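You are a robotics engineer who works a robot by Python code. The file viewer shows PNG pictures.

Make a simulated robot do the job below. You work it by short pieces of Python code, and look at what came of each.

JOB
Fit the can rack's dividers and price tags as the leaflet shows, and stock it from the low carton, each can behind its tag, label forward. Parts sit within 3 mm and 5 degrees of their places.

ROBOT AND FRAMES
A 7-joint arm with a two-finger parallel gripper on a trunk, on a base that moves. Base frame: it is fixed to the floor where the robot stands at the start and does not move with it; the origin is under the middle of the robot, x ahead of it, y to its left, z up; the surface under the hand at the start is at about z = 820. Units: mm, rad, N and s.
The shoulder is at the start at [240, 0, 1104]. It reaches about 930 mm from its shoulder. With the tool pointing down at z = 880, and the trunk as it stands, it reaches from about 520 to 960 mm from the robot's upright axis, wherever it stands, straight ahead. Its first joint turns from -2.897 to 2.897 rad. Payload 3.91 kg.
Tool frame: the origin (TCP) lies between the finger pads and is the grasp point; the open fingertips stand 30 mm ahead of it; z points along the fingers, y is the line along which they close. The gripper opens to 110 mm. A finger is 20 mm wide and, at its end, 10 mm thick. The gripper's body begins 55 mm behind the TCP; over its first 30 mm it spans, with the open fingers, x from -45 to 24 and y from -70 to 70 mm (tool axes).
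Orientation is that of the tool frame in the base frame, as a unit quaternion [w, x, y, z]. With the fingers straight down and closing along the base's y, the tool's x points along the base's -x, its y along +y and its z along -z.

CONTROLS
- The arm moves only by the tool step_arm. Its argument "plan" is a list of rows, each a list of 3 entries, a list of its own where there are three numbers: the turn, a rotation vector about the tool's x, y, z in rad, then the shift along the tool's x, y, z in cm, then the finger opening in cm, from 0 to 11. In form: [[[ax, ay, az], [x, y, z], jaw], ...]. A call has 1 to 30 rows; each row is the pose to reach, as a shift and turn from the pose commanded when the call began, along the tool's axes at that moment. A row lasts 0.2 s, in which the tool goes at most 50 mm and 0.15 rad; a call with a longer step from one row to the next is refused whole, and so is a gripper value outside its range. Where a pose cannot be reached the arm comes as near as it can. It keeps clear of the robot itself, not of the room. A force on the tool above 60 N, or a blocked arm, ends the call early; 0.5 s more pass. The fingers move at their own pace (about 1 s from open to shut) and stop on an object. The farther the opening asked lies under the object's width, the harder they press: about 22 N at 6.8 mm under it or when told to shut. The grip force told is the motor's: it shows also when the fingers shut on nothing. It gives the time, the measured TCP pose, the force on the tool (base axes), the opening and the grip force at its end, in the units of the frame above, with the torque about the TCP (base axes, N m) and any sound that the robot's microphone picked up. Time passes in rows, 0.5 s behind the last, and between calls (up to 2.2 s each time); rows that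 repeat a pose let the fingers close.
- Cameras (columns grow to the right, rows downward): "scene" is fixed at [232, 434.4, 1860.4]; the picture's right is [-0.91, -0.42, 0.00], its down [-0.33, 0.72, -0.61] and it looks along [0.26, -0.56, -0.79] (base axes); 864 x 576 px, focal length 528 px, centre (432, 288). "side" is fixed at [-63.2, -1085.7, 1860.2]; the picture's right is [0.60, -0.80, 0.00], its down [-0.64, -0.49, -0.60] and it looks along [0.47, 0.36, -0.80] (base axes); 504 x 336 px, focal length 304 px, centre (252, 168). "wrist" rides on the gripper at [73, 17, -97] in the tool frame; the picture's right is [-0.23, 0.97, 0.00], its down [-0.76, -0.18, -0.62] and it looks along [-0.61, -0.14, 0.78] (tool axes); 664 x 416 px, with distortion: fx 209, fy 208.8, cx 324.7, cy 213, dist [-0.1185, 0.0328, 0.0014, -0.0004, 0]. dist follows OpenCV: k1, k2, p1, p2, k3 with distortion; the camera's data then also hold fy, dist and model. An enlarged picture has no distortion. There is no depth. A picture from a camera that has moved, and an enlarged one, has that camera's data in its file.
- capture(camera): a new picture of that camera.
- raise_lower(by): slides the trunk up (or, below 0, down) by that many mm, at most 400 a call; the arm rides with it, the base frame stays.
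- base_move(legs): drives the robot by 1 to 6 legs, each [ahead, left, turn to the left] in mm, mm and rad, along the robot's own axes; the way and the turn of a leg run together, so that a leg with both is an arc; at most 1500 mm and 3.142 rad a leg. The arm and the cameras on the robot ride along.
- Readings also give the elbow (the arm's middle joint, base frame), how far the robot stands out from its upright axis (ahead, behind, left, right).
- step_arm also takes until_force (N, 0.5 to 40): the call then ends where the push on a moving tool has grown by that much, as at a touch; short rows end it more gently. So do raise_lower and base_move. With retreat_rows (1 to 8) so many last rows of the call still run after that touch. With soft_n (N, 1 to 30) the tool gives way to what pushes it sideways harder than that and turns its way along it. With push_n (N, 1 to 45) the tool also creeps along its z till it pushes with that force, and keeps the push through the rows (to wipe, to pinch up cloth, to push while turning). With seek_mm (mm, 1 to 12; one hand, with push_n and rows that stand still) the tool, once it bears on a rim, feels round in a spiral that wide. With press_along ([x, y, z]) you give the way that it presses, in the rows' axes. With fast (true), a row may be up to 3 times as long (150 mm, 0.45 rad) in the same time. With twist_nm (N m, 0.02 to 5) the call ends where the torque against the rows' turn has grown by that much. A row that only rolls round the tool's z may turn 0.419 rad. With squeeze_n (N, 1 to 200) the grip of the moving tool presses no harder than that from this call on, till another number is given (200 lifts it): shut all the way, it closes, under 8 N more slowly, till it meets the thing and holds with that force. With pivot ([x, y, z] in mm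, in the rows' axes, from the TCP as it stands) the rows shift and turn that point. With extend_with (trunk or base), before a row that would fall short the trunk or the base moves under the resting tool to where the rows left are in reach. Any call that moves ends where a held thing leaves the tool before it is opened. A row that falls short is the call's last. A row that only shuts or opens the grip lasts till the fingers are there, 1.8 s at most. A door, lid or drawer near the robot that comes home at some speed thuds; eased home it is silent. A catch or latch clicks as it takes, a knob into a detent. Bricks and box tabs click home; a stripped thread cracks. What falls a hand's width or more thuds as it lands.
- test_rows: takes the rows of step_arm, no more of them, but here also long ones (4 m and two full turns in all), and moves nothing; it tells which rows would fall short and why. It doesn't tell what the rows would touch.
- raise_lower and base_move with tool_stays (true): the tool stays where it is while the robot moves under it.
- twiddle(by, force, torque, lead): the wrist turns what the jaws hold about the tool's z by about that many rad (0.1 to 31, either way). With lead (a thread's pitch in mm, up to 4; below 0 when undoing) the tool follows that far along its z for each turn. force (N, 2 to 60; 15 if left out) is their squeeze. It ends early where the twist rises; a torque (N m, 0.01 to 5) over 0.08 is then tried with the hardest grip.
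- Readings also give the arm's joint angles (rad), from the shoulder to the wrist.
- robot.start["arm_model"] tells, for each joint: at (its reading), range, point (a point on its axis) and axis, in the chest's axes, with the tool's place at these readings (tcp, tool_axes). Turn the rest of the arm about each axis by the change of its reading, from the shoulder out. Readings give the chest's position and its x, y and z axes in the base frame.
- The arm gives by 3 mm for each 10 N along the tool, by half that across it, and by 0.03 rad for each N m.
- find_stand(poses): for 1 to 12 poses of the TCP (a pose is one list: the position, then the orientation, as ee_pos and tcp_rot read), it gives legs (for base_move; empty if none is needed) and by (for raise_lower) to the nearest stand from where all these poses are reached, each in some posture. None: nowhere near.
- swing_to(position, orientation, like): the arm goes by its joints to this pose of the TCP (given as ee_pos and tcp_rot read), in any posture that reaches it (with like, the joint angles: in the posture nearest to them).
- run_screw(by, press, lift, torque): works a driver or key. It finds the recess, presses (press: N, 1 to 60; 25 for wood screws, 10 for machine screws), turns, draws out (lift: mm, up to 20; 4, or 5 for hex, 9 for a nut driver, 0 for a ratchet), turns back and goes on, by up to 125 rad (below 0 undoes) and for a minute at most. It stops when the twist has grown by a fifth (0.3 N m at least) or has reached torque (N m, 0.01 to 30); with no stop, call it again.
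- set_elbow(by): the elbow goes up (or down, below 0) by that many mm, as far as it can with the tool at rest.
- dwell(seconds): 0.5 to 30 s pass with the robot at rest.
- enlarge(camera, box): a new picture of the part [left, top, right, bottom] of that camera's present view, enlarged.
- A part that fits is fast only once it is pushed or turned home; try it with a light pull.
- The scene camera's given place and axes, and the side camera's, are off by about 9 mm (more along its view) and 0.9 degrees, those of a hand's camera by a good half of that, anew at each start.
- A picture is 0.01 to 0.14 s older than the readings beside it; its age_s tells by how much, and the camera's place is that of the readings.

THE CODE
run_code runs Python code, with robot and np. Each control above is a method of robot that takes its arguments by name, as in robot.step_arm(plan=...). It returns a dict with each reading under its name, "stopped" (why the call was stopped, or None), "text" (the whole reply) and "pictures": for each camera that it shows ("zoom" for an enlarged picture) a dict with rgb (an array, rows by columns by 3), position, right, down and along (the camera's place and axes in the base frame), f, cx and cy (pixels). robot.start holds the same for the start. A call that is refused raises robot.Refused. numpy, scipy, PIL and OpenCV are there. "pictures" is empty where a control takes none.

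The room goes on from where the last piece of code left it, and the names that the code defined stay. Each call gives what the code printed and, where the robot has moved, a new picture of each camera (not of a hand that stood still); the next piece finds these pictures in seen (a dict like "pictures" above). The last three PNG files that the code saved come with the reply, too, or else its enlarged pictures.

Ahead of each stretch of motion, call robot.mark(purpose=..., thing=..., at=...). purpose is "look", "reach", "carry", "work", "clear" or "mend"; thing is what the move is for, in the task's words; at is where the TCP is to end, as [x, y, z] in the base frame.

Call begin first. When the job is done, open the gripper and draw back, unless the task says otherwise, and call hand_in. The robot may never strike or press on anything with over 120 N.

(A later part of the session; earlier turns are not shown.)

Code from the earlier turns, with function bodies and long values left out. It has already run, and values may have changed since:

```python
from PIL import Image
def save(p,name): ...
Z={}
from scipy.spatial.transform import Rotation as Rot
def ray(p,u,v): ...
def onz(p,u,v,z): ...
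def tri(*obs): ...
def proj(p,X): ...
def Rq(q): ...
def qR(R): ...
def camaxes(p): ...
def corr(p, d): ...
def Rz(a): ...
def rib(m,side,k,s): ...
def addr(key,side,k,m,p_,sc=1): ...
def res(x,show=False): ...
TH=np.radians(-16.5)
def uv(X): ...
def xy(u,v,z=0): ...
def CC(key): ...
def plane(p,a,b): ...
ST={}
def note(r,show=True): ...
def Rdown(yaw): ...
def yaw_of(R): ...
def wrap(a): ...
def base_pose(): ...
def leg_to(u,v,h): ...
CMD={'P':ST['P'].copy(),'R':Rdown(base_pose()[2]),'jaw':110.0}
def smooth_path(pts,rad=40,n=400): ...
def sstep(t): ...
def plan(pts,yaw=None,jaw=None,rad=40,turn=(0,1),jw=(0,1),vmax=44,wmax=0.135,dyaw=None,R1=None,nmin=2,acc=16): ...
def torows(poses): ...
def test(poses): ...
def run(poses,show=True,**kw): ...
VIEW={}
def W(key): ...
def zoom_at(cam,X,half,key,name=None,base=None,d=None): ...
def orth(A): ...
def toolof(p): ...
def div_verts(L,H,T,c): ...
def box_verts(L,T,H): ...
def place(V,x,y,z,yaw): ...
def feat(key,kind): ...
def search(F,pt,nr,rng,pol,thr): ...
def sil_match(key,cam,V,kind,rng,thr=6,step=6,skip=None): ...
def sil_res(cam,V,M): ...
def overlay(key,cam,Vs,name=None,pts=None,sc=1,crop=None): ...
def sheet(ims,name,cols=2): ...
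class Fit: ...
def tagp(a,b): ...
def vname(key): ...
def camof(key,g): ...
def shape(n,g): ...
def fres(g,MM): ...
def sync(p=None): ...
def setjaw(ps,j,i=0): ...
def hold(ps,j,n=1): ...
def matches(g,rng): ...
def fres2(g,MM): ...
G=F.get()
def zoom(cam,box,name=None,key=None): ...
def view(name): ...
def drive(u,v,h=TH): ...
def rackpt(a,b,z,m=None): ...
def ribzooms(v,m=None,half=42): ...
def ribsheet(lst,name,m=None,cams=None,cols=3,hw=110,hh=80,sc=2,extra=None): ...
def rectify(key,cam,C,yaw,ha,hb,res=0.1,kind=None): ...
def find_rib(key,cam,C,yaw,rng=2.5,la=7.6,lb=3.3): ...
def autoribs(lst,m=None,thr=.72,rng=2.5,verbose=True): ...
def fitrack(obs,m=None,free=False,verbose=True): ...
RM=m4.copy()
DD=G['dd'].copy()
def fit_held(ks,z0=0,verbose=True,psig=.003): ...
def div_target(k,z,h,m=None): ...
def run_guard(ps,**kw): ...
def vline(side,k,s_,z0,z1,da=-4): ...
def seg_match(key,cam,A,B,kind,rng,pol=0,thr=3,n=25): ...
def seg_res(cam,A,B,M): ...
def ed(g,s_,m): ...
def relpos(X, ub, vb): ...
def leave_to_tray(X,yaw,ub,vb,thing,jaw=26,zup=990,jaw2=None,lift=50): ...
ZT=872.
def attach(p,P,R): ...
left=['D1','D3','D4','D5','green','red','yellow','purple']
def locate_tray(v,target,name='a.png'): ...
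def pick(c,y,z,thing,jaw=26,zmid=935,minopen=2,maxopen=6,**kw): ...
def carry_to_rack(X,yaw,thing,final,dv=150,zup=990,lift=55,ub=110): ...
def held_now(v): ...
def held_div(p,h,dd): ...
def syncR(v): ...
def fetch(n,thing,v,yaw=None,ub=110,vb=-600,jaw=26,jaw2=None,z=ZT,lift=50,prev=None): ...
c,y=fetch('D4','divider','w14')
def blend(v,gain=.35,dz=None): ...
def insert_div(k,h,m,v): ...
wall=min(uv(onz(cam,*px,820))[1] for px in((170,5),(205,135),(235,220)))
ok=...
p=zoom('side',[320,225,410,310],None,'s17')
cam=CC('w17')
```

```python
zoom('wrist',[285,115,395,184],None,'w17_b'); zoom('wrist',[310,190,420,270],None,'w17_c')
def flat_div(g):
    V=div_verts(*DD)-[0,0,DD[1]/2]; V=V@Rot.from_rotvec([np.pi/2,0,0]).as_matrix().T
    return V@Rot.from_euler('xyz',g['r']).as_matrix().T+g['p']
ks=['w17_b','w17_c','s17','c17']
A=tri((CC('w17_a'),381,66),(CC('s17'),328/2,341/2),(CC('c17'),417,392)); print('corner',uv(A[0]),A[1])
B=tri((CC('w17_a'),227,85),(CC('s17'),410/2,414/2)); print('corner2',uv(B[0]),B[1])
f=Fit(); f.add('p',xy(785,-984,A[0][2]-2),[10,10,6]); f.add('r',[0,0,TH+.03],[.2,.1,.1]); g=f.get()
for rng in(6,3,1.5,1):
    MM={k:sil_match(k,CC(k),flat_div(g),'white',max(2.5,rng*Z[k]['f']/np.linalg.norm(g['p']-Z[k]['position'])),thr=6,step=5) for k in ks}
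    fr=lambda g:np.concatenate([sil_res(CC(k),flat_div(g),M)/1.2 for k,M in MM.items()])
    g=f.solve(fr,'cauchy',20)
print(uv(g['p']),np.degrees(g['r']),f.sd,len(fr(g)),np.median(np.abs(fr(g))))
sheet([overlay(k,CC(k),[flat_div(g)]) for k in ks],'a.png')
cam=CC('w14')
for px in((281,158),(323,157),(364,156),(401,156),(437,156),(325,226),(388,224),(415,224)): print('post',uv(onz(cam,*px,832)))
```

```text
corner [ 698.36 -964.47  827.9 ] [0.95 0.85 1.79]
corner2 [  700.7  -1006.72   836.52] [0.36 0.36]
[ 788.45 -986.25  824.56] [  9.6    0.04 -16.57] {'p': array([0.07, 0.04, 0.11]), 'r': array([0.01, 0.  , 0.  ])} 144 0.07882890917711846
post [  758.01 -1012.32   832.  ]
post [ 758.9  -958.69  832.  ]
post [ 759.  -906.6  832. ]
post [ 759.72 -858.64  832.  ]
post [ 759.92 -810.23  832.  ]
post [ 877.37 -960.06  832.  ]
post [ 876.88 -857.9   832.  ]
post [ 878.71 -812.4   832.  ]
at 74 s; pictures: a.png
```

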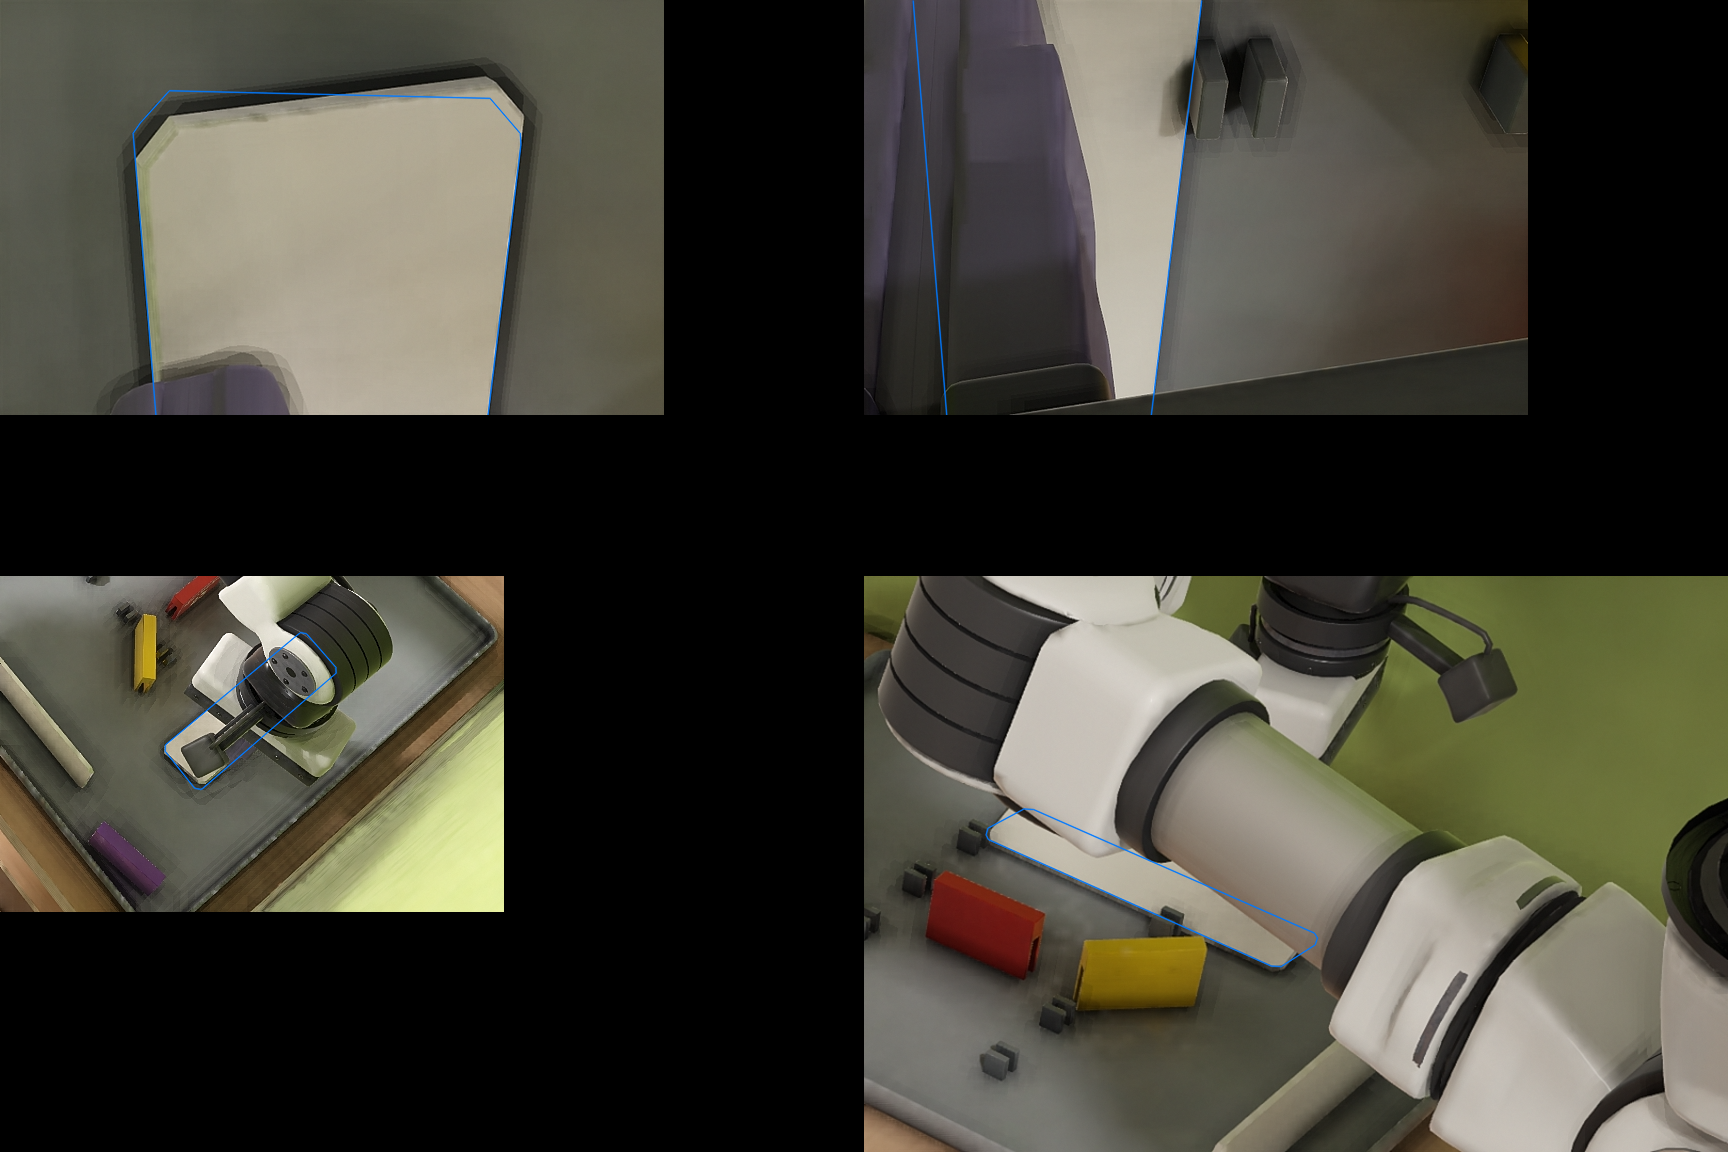

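```python
f=Fit(); f.add('p',xy(789,-985,831),[10,10,6]); f.add('r',[-.23,0,TH],[.2,.1,.1]); g=f.get()
for rng in(3,2,1.5,1):
    MM={k:sil_match(k,CC(k),flat_div(g),'white',max(2.5,rng*Z[k]['f']/np.linalg.norm(g['p']-Z[k]['position'])),thr=6,step=5) for k in ks}
    fr=lambda g:np.concatenate([sil_res(CC(k),flat_div(g),M)/1.2 for k,M in MM.items()])
    g=f.solve(fr,'cauchy',20)
print(uv(g['p']),np.degrees(g['r']),f.sd,len(fr(g)),np.median(np.abs(fr(g)))); FD=g
print(np.array([uv(v) for v in flat_div(g)]))
sheet([overlay(k,CC(k),[flat_div(g)]) for k in ks],'a.png')
# post size
cam=CC('w17_c')
for px in((1197-864,42),(1215-864,40),(1201-864,138),(1222-864,137),(1250-864,38),(1277-864,137)): print('post top',uv(onz(cam,*px,833.5)))
```

```text
[ 786.22 -985.75  833.85] [-19.76  -0.93 -16.8 ] {'p': array([0.07, 0.04, 0.2 ]), 'r': array([0., 0., 0.])} 157 0.1403284267379205
[[  696.02  -968.59   824.41]
 [  699.83  -965.06   823.2 ]
 [  873.12  -965.97   826.  ]
 [  876.86  -969.54   827.34]
 [  876.48 -1004.17   839.78]
 [  872.66 -1007.7    841.  ]
 [  699.37 -1006.8    838.19]
 [  695.64 -1003.23   836.85]
 [  695.97  -967.33   827.93]
 [  699.78  -963.8    826.71]
 [  873.07  -964.7    829.52]
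 [  876.81  -968.27   830.86]
 [  876.43 -1002.91   843.3 ]
 [  872.61 -1006.44   844.51]
 [  699.32 -1005.53   841.7 ]
 [  695.59 -1001.96   840.37]]
post top [ 746.48 -965.39  833.5 ]
post top [ 746.2  -962.73  833.5 ]
post top [ 765.28 -962.88  833.5 ]
post top [ 765.17 -959.52  833.5 ]
post top [ 745.99 -957.53  833.5 ]
post top [ 765.44 -950.66  833.5 ]
at 74 s; pictures: a.png
```

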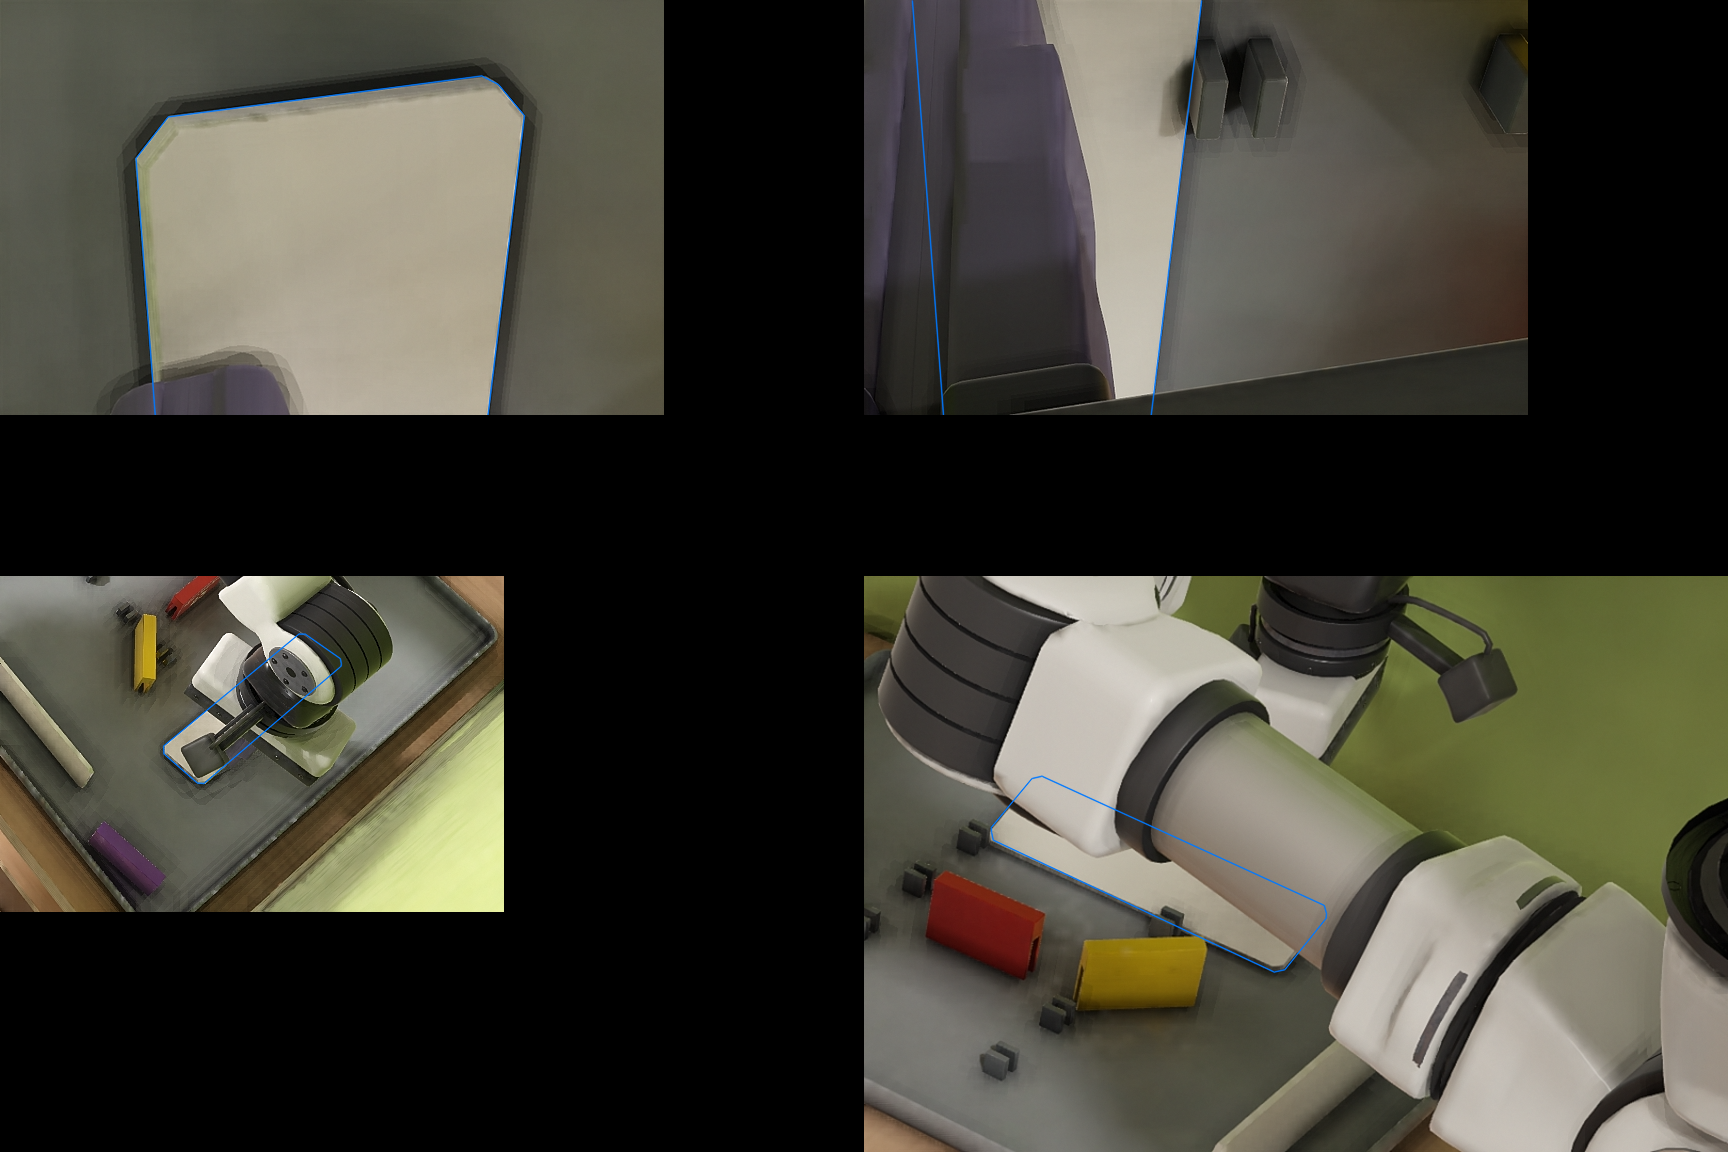

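```python
yd=FD['r'][2]
T=FD['p'].copy(); T[2]=888
robot.mark(purpose='mend',thing='divider',at=[*T[:2].tolist(),858.5])
ps=plan([[*CMD['P'][:2],892],T],R1=Rdown(yd),turn=(.3,1),rad=12,vmax=25)
ps=setjaw(ps,52,1); ps=hold(ps,52,1)
r=run(ps); view('w18')
zoom('wrist',[230,30,400,140],None,'w18_a'); zoom('wrist',[250,125,420,235],None,'w18_b'); zoom('wrist',[260,190,400,280],None,'w18_c')
ks=['w18_a','w18_b','w18_c']
f=Fit(); f.add('p',FD['p'],[2,2,.7]); f.add('r',FD['r'],[.02,.01,.02]); g=f.get()
for rng in(3,2,1):
    MM={k:sil_match(k,CC(k),flat_div(g),'white',max(2.5,rng*Z[k]['f']/np.linalg.norm(g['p']-Z[k]['position'])),thr=6,step=5) for k in ks}
    fr=lambda g:np.concatenate([sil_res(CC(k),flat_div(g),M)/1.2 for k,M in MM.items()])
    g=f.solve(fr,'cauchy',20)
print(uv(g['p']),np.degrees(g['r']),f.sd,len(fr(g)),np.median(np.abs(fr(g)))); FD2=g
sheet([overlay(k,CC(k),[flat_div(g)]) for k in ks],'a.png')
```

```text
t 75.5 P [  474.1 -1167.7   888.3] uv [ 786.22 -984.96  888.3 ] yaw -16.80 tilt [0. 0.] F [0.6, 0.0, -0.5] T [0.02, -0.03, 0.0] open 52.6 grip 0.1 stop None 
   q [0.007, 1.691, 1.738, 1.445, 1.431, 1.422, 1.709] elbow [ 705.94 -635.78 1139.4 ] base [-63.3, -601.0, -0.296] chest [67.5, -642.6, 1104.5] {}
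   meas-cmd [0.22 0.76 0.3 ] [ 0. -0.  0.]
w18 cam-cmd [-0.28  2.83 -0.02] [-0.04 -0.05 -0.08] meas-cmd [0.22 0.76 0.3 ]
[ 787.35 -986.14  831.63] [-17.36   0.67 -16.62] {'p': array([0.04, 0.04, 0.11]), 'r': array([0.01, 0.  , 0.  ])} 211 0.28753424029531516
at 75 s; pictures: scene, wrist, side, a.png
```

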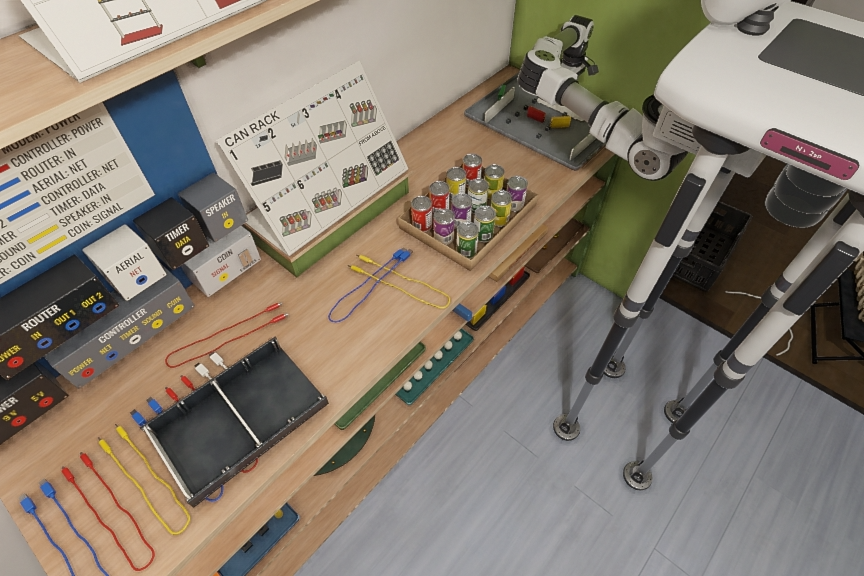

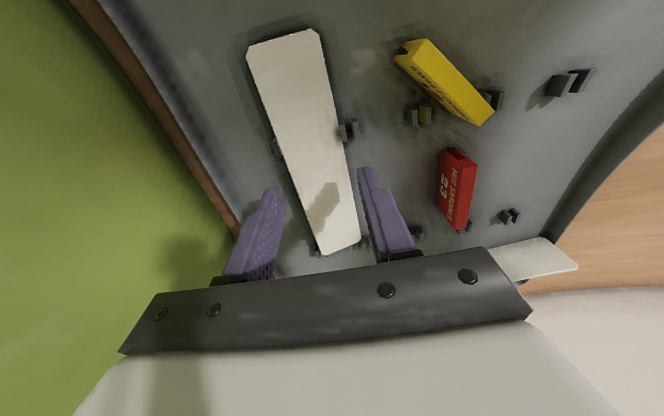

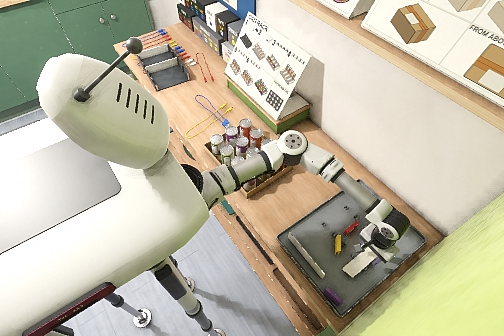

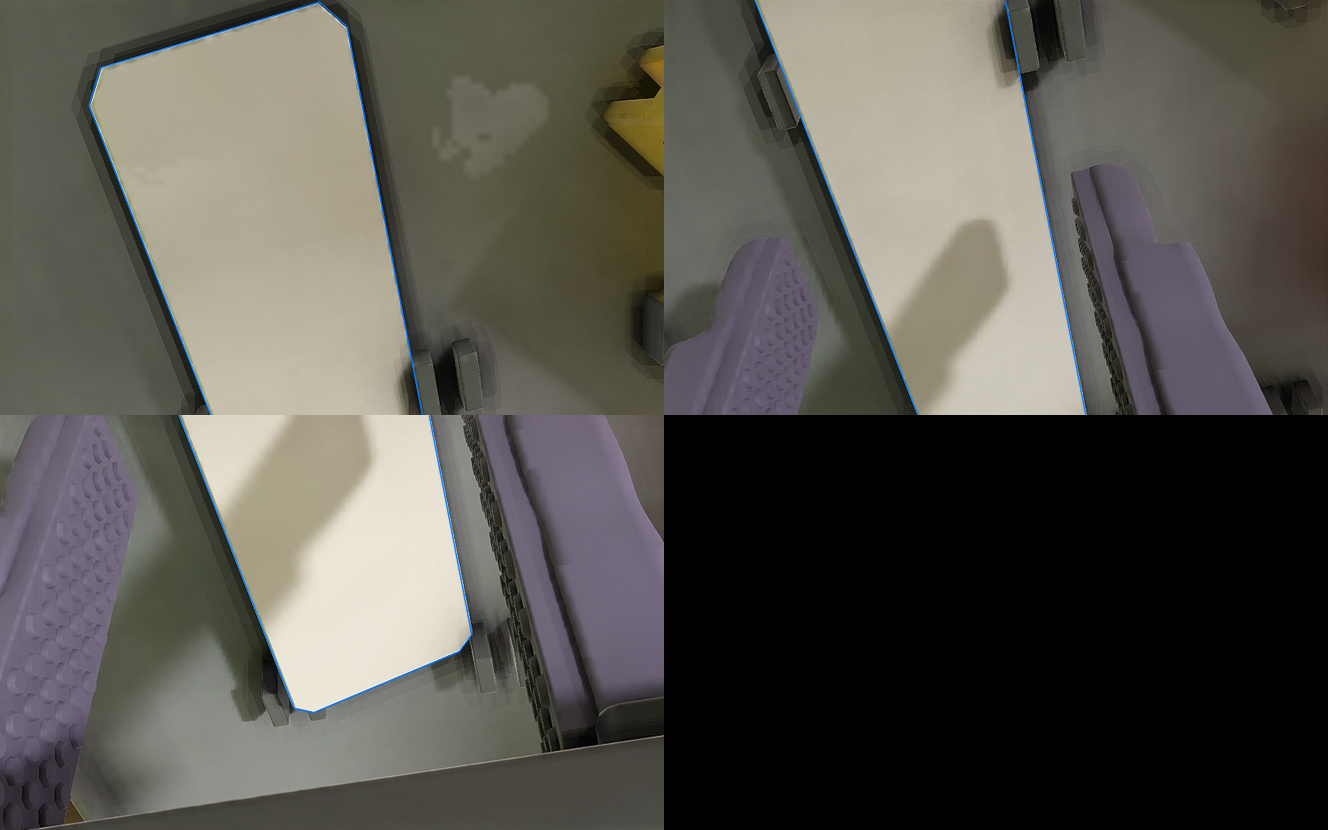

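```python
V=flat_div(FD2); yd=FD2['r'][2]; Rl=Rz(yd); c0=FD2['p']
loc=(V-c0)@Rl; print(loc[:,1].min(),loc[:,1].max(),V[:,2].min(),V[:,2].max())
def lp(y,z): X=c0+Rl@np.array([0,y,0]); X[2]=z; return X
ye=loc[:,1].min(); W2=52.6/2
R=Rdown(yd); z0=858.5
ps=[(lp(ye-3.5+W2,z),R,52) for z in(882,874,866,860,z0)]+[(lp(ye+d+W2,z0),R,52) for d in(-2,-1,0,.7,1.4,2.0)]
r=run_guard(ps,until_force=2.5)
Pc,Rc=toolof(robot.capture(camera='wrist')['pictures']['wrist']); print('pad y',((Pc+ST['P'])/2-c0)@Rl[:,1]-W2,'edge',ye)
zoom('wrist',[220,110,420,260],'a.png');
```

```text
-21.72257544483932 21.72257544483932 822.2255364223782 841.0442502926375
t 78.2 P [  476.5 -1163.9   858.4] uv [ 787.44 -980.64  858.4 ] yaw -16.68 tilt [ 0.23 -0.03] F [0.1, -2.7, -0.3] T [-0.08, 0.03, 0.01] open 52.8 grip 0.9 stop None 
   q [-0.003, 1.655, 1.772, 1.456, 1.466, 1.382, 1.703] elbow [ 704.87 -632.87 1127.4 ] base [-63.3, -601.1, -0.296] chest [67.4, -642.7, 1104.5] {}
 []
pad y -19.864619684080147 edge -21.72257544483932
at 78 s; pictures: scene, wrist, side, a.png
```

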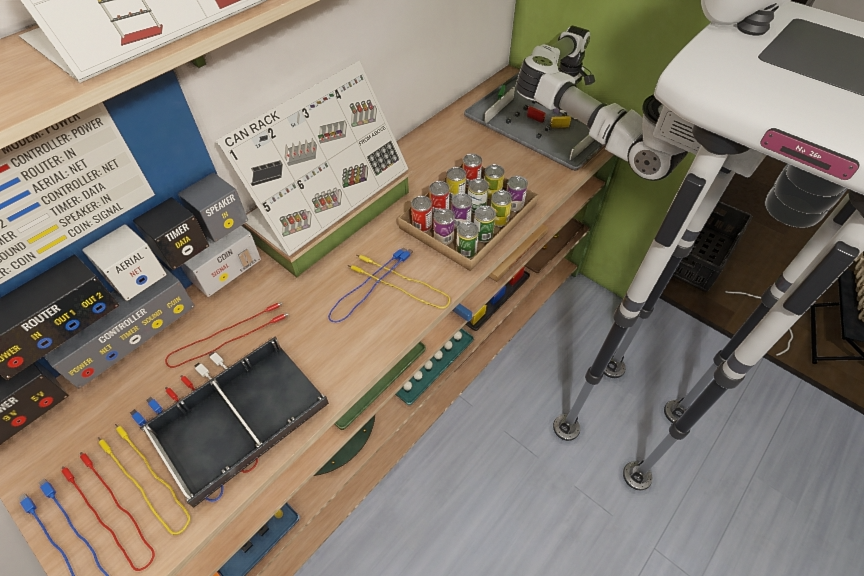

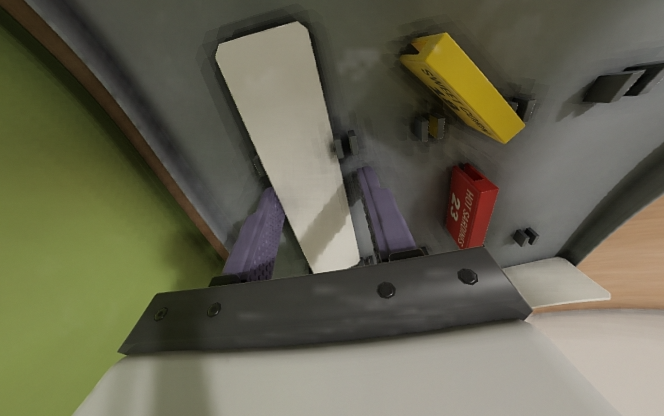

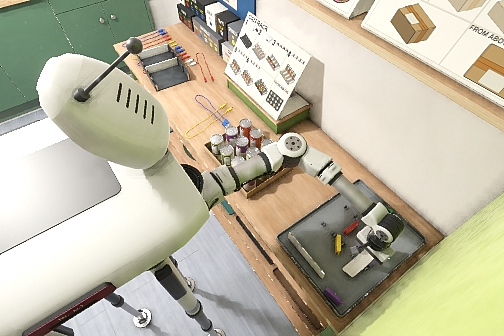

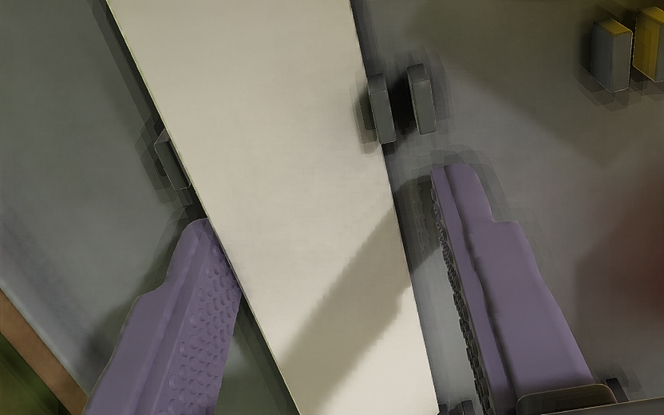

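```python
y0=(CMD['P']-c0)@Rl[:,1]; th0=np.radians(18)
ey=lambda t:-(4*np.sin(t)+44.2*np.cos(t)); ez=lambda t:44.2*np.sin(t)
ps=[]
for d in(19,21,24,28,32,36,40,44,48,51,53.5,54.5):
    t=np.radians(d); sl=min(1,(d-18)/22)
    ps.append((lp(y0+ey(t)-ey(th0)-0.4*sl,z0+ez(t)-ez(th0)+2.0*sl),R,52))
print(y0,(ps[-1][0]-c0)@Rl[:,1],ps[-1][0][2])
r=run_guard(ps,until_force=14)
zoom('wrist',[200,10,440,260],'a.png'); p=zoom('side',[320,225,410,310],None,'s19'); Image.fromarray(p['rgb']).resize((1008,672),Image.BICUBIC).save('b.png')
```

```text
6.577424555160756 20.526657837057595 882.8253547599767
t 81.0 P [  480.8 -1149.8   882.7] uv [ 787.56 -965.9   882.7 ] yaw -16.68 tilt [0.24 0.08] F [-0.6, 0.0, 0.7] T [-0.02, -0.01, 0.01] open 52.5 grip 0.4 stop None 
   q [-0.047, 1.693, 1.744, 1.503, 1.44, 1.408, 1.705] elbow [ 705.55 -616.5  1143.2 ] base [-63.3, -601.0, -0.296] chest [67.4, -642.6, 1104.5] {}
 []
at 81 s; pictures: scene, wrist, side, a.png, b.png
```

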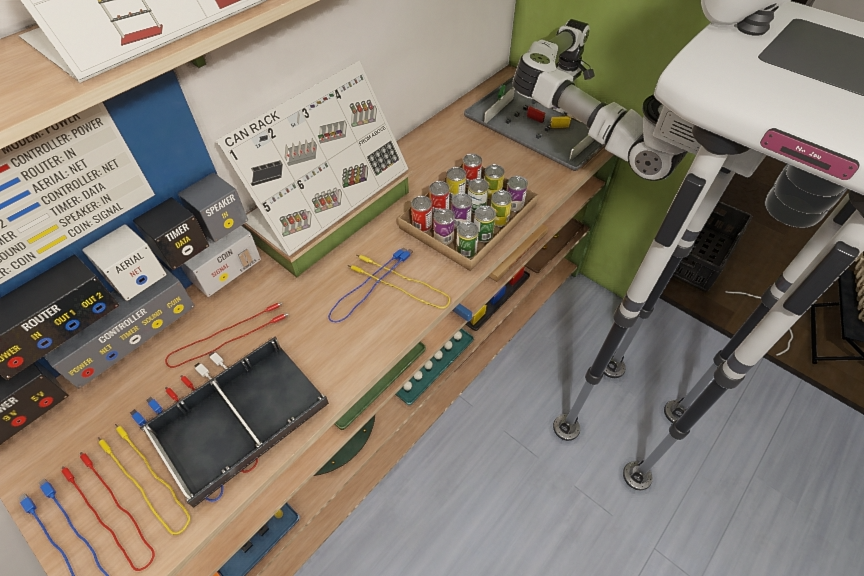

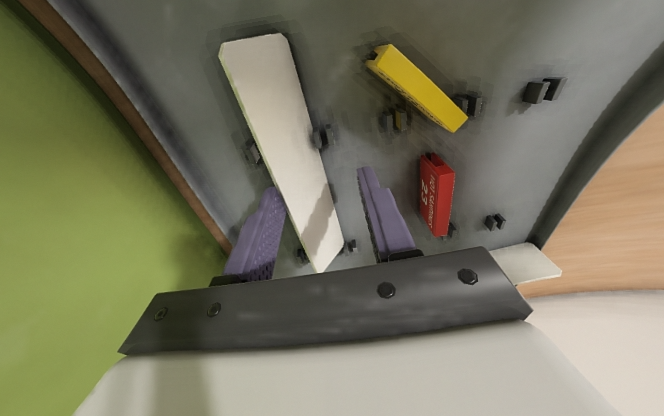

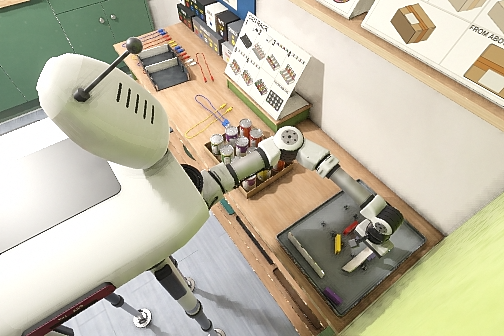

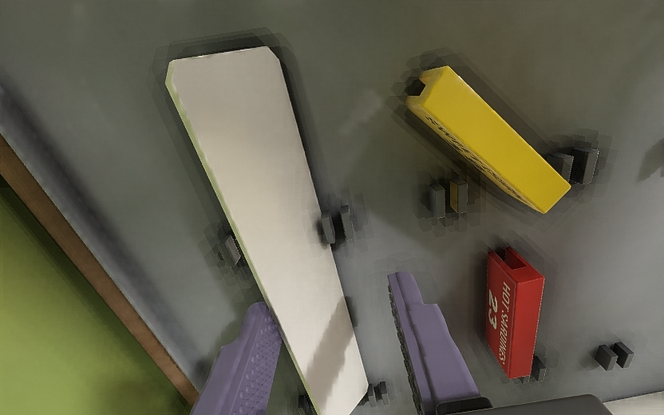

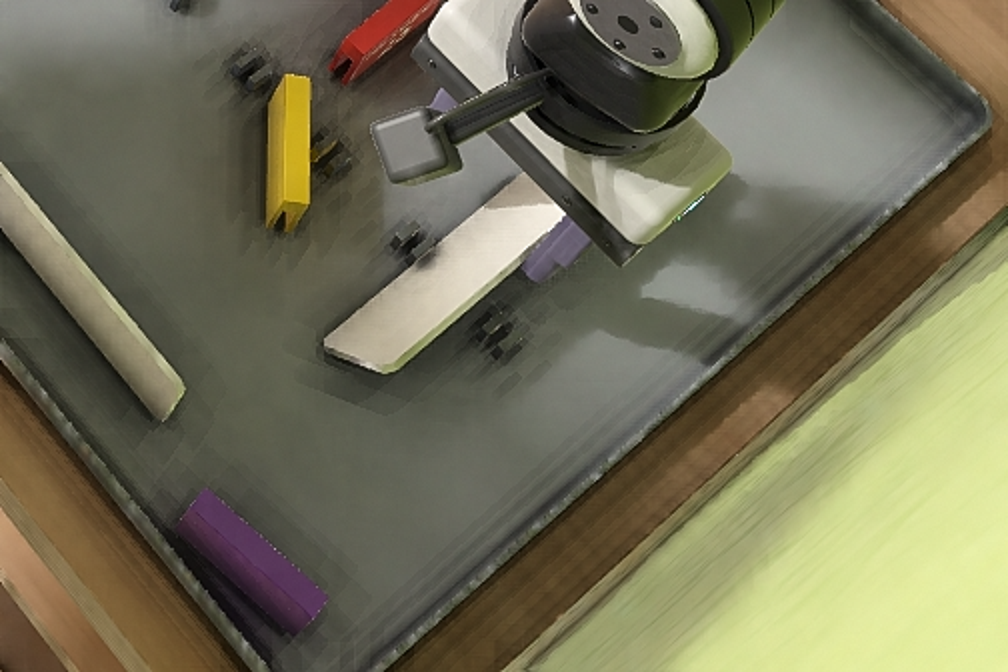

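```python
view('w19')
zoom('wrist',[190,20,360,130],None,'w19_a'); zoom('wrist',[230,115,400,225],None,'w19_b'); zoom('wrist',[260,190,400,280],None,'w19_c')
ks=['w19_a','w19_b','w19_c','s19']
t=np.radians(52)
def lean(g):
    t=g['t'][0]; cz=g['z'][0]+22.17*np.sin(t)+1.87*np.cos(t); cy=g['y'][0]-22.17*np.cos(t)-1.87*np.sin(t)
    return {'p':c0+Rl@np.array([g['x'][0],cy,0])+[0,0,cz-c0[2]],'r':np.array([-t,0,yd+g['a'][0]])}
f=Fit(); f.add('t',t,.2); f.add('x',0,2); f.add('y',23,3); f.add('z',823,1); f.add('a',0,.02); g=f.get()
for rng in(4,2,1):
    MM={k:sil_match(k,CC(k),flat_div(lean(g)),'white',max(2.5,rng*Z[k]['f']/np.linalg.norm(c0-Z[k]['position'])),thr=6,step=5) for k in ks}
    fr=lambda g:np.concatenate([sil_res(CC(k),flat_div(lean(g)),M)/1.2 for k,M in MM.items()])
    g=f.solve(fr,'cauchy',20)
print(g,np.degrees(g['t']),np.degrees(g['a']),np.median(np.abs(fr(g)))); GL=g
sheet([overlay(k,CC(k),[flat_div(lean(g))]) for k in ks],'a.png')
```

```text
w19 cam-cmd [0.36 0.69 0.96] [-0.09 -0.2  -0.23] meas-cmd [ 0.08 -0.32 -0.13]
{'t': array([0.92]), 'x': array([-0.82]), 'y': array([23.53]), 'z': array([821.7]), 'a': array([0.])} [52.87] [0.11] 0.10557089530517298
at 81 s; pictures: a.png
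```

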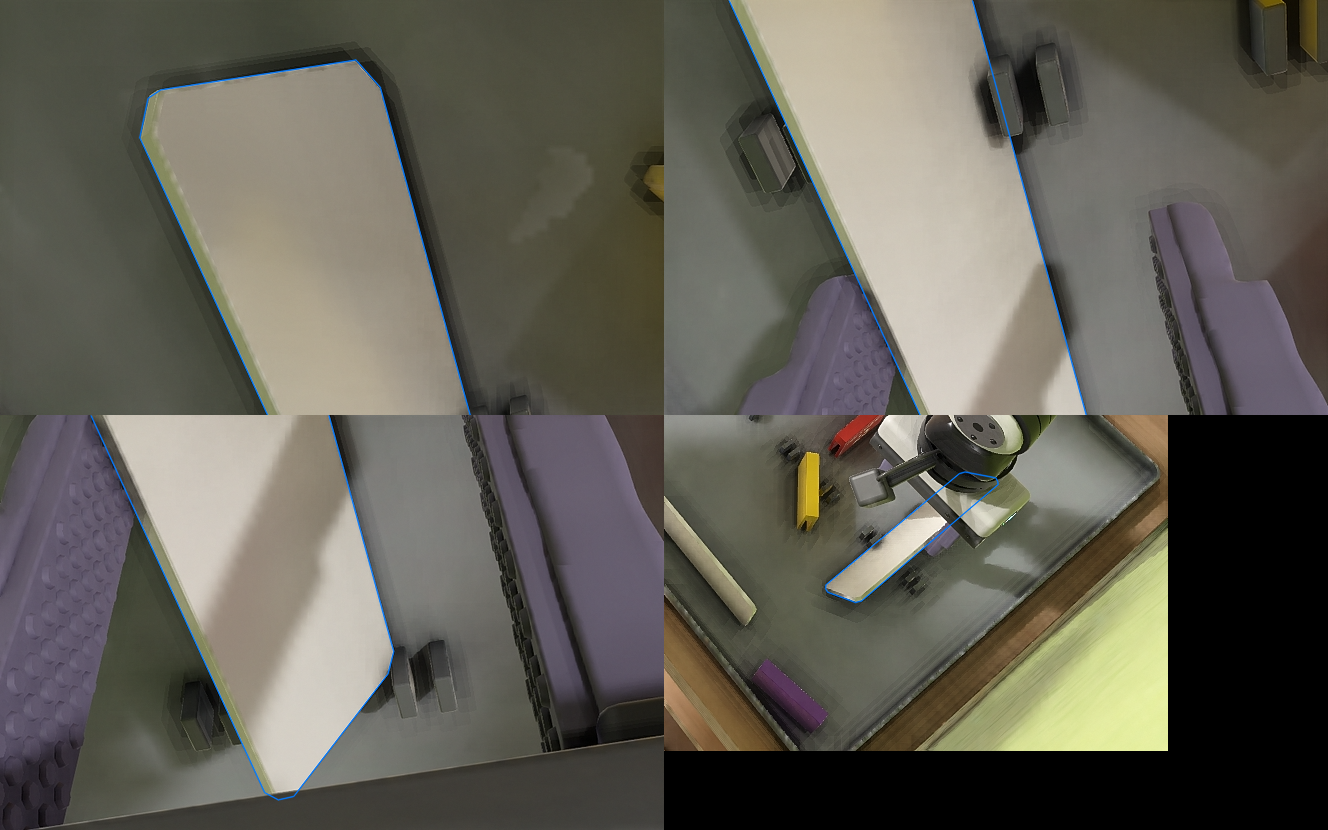

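```python
y1=(CMD['P']-c0)@Rl[:,1]; z1=CMD['P'][2]; t1=GL['t'][0]; ps=[]
for d in(56,60,64,67.5):
    t=np.radians(d); ps.append((lp(y1+ey(t)-ey(t1),z1+ez(t)-ez(t1)),R,52))
y2=(ps[-1][0]-c0)@Rl[:,1]; z2=ps[-1][0][2]; print(y2,z2)
dx=Rl[:,0]*-0.6
ps+=[(lp(y2,z2-5),R,52),(lp(y2,z2-11)+dx,R,52),(lp(y2-.3,872)+dx,R,52),(lp(y2-1.5,871.3)+dx,R,32),(lp(y2-5,871.3)+dx,R,32),(lp(21.1,871.3)+dx,R,32),(lp(21,871.3)+dx,R,32)]
ps=hold(ps,0,1)
r=run_guard(ps,until_force=14)
view('w20'); h=held_now('w20')
sheet([overlay(k,CC(k),[held_div(Z[k],h,DD)]) for k in('w20_a','w20_b')],'a.png')
```

```text
29.78415456127924 888.4202058576532
t 84.2 P [  480.9 -1149.1   871.1] uv [ 787.46 -965.2   871.1 ] yaw -16.80 tilt [0.15 0.21] F [-0.5, 0.1, 0.5] T [0.03, 0.01, 0.05] open 3.2 grip 21.9 stop None 
   q [-0.045, 1.677, 1.756, 1.501, 1.452, 1.396, 1.702] elbow [ 706.15 -618.51 1136.  ] base [-63.3, -601.0, -0.296] chest [67.5, -642.6, 1104.5] {}
 []
w20 cam-cmd [0.23 0.94 1.  ] [ 0.09 -0.13 -0.16] meas-cmd [ 0.62 -0.24 -0.2 ]
held [ 0.39 -0.03  0.03] [ 0.16 -0.3   0.12] sd [0.12 0.15 0.61] n 142 med 0.18520327628826427
at 84 s; pictures: scene, wrist, side, a.png
```

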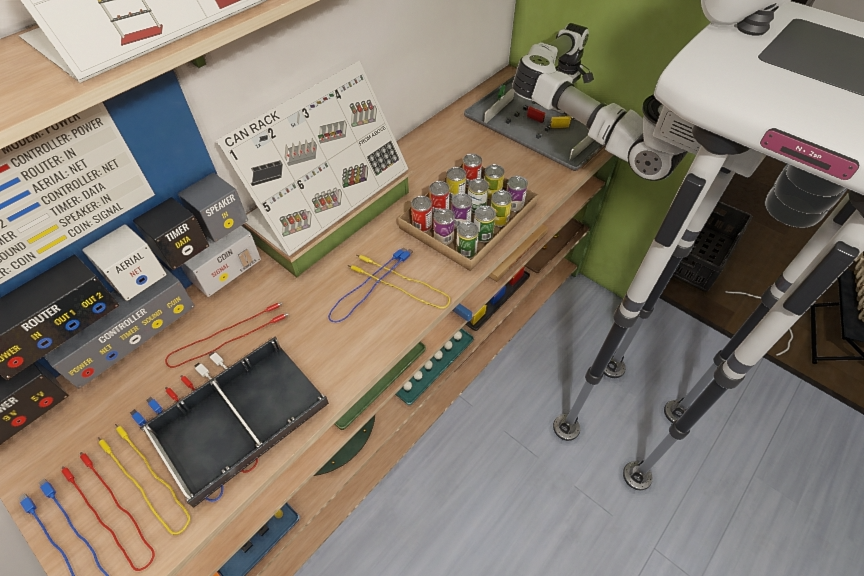

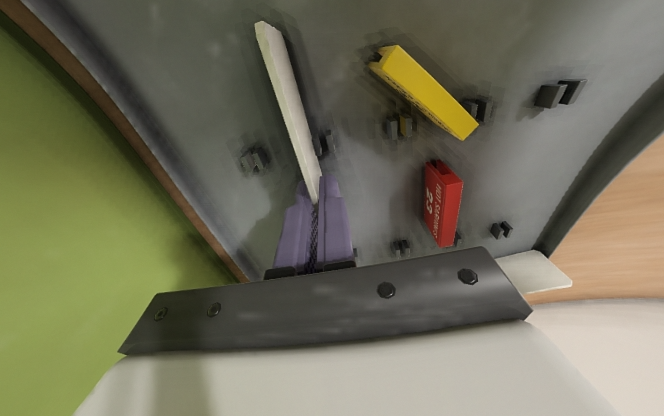

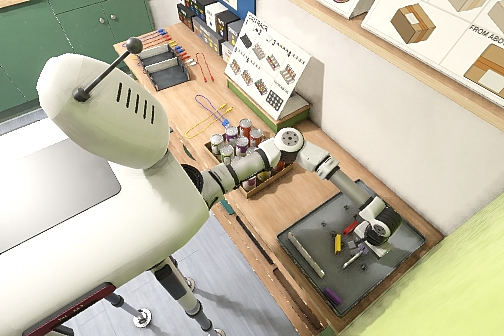

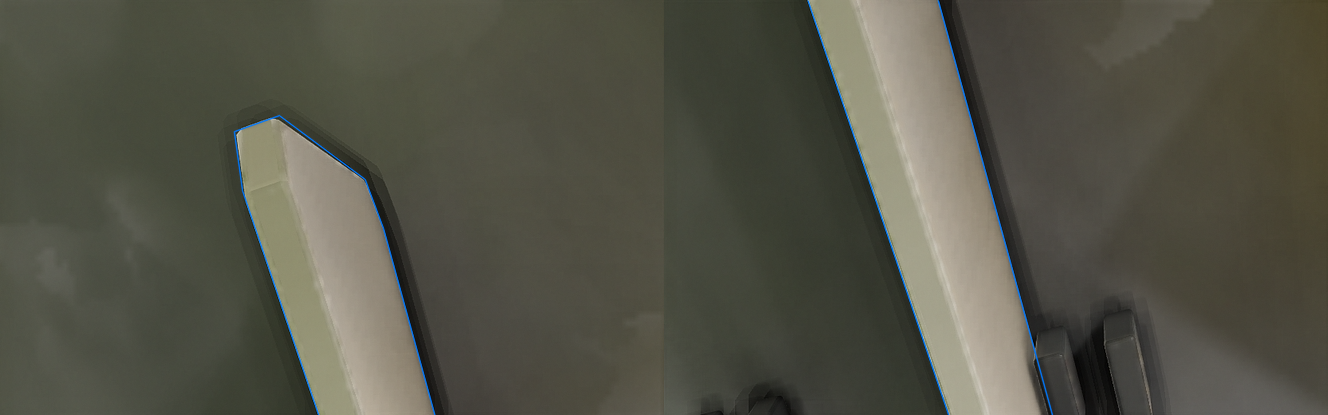

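```python
left.remove('D4'); blend('w20')
ok=carry_to_rack(rackpt(0,75,990),RM[2],'divider',rackpt(0,75,875))
if ok:
    view('w21'); blend('w21'); h=held_now('w21'); L=ribzooms('w21',half=55); O=autoribs(L,verbose=False,rng=3.5); m,_=fitrack(O); ribsheet(L,'a.png',m,cols=5,sc=1)
```

```text
every row is in reach
t 87.7 P [ 548.8 -632.6  991.3] uv [ 705.87 -450.68  991.3 ] yaw -23.54 tilt [0.36 0.04] F [-0.7, 0.3, -0.8] T [-0.01, -0.01, 0.0] open 3.4 grip 21.7 stop None 
   q [-1.499, 1.723, 1.393, 2.175, 1.349, 1.628, 2.566] elbow [ 408.02 -247.93 1170.9 ] base [-63.3, -601.1, -0.296] chest [68.3, -642.1, 1106.4] {}
   meas-cmd [-0.62 -0.3   1.3 ] [ 0.02 -0.31  0.  ]
t 95.1 P [811.2 242.2 991.5] uv [709.01 462.62 991.5 ] yaw -23.32 tilt [0.14 0.09] F [-0.2, -0.4, -0.8] T [0.0, 0.0, -0.02] open 3.4 grip 22.0 stop None 
   q [-1.499, 1.723, 1.393, 2.175, 1.349, 1.628, 2.564] elbow [ 410.05  665.57 1167.8 ] base [197.2, 275.6, -0.288] chest [329.2, 232.8, 1106.0] {}
base at [109.23 317.03   0.  ] -16.630098162753843 spread [-0.79  1.49  0.  ] [ 0.66 -0.25  1.35] [ 0.14 -1.23  1.5 ]
w21 cam-cmd [ 0.66 -0.25  1.35] [ 0.02 -0.21 -0.22] meas-cmd [ 0.14 -1.23  1.5 ]
held [ 0.33  0.   -0.1 ] [ 0.04 -0.3  -0.02] sd [0.12 0.15 0.6 ] n 141 med 0.13403242461652098
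rack [782.74 182.86] yaw -23.087 dz [-0.6] tilt [-0.24 -0.19] shape [ 75.     4.38  87.16 852.31 868.04] sd [0.06 0.07] 0.026392310524026432 rms px 3.09 n=15
at 95 s; pictures: scene, wrist, side, a.png
```

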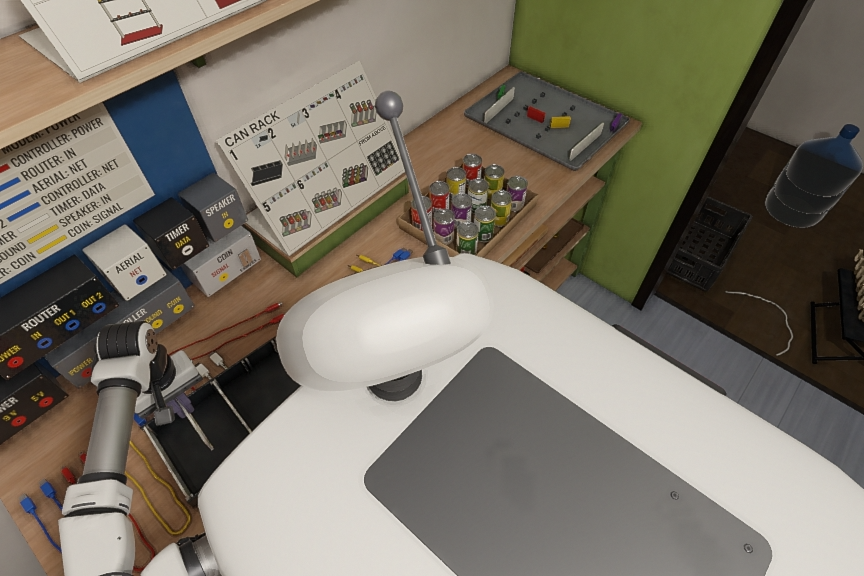

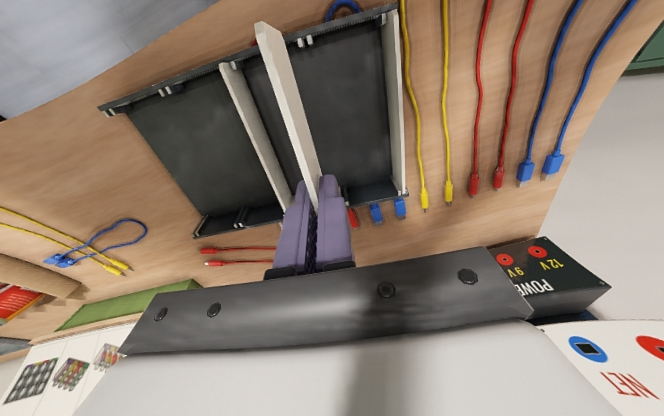

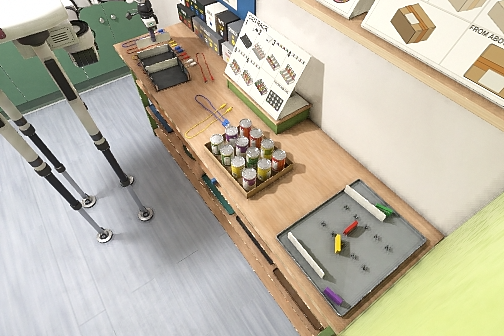

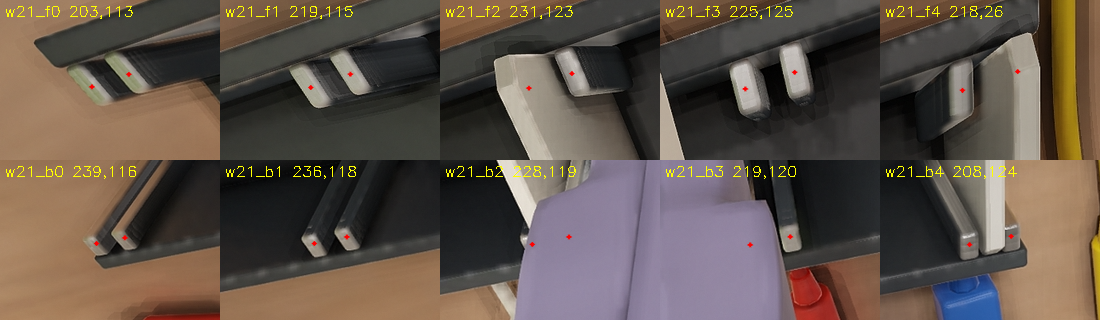

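```python
_fitrack=fitrack
def fitrack(obs,m=None,free=False,verbose=True):
    obs=list(obs)
    for it in range(4):
        mm,g=_fitrack(obs,m,free,False); c=np.array([mm[0],mm[1],860])
        m_=np.r_[g['p'],g['shape']]
        e=np.array([np.linalg.norm(proj(CC(key),Rot.from_rotvec([*g['tilt'],0]).apply(rib(m_,side,k,s_)-c)+c+[0,0,g['dz'][0]])[0]-u) for key,side,k,s_,u in obs])
        if e.max()<3.2 or len(obs)<=5: break
        print('drop',obs[e.argmax()][:4],round(e.max(),1)); obs.pop(int(e.argmax()))
    return _fitrack(obs,m,free,verbose)
m,_=fitrack(O)
r=insert_div(3,h,m,'w22')
```

```text
drop ('w21_b4', 'b', 4, 1) 15.8
rack [782.74 182.88] yaw -23.079 dz [-0.5] tilt [-0.2  -0.24] shape [ 75.     4.38  87.16 852.31 868.04] sd [0.06 0.08] 0.027257676690910504 rms px 1.10 n=14
t 96.4 P [812.8 250.9 921.3] uv [708.07 471.42 921.3 ] yaw -23.20 tilt [0.14 0.09] F [0.1, -0.3, -0.4] T [-0.02, -0.02, 0.0] open 3.4 grip 22.3 stop None 
   q [-1.515, 1.641, 1.546, 2.199, 1.504, 1.548, 2.573] elbow [ 405.54  671.64 1133.1 ] base [197.3, 275.7, -0.288] chest [329.3, 233.2, 1106.0] {}
   meas-cmd [ 0.35 -0.85 -0.7 ] [ 0.09 -0.14 -0.11]
w22 cam-cmd [-0.12 -0.55  0.24] [ 0.04 -0.26 -0.39] meas-cmd [ 0.35 -0.85 -0.7 ]
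drop ('w22_b2', 'b', 2, -1) 9.6
rack [782.92 183.17] yaw -23.135 dz [-0.11] tilt [-0.25 -0.21] shape [ 75.     4.38  87.16 852.31 868.04] sd [0.05 0.07] 0.023435283680177624 rms px 0.39 n=8
correction [0.12 0.34] 0.33111375009189303
t 99.6 P [812.1 250.5 877.4] uv [707.51 470.83 877.4 ] yaw -22.96 tilt [0.38 0.16] F [-0.9, -0.4, 1.0] T [0.03, 0.0, -0.02] open 3.4 grip 22.2 stop stopped in row 10: the force on the tool changed by as much as was asked; the commanded pose now lies on the row's line, as far along as the tool got 
   q [-1.51, 1.592, 1.655, 2.197, 1.607, 1.491, 2.562] elbow [ 410.37  670.15 1110.9 ] base [197.2, 275.7, -0.288] chest [329.1, 233.3, 1105.9] {}
['t: 99.6', 'ee_pos: [812.1, 250.5, 877.4]'] ["stopped in row 10: the force on the tool changed by as much as was asked; the commanded pose now lies on the row's line, as far along as the tool got"]
z 876.5939108250243
at 100 s; pictures: scene, wrist, side, a.png, b.png
```

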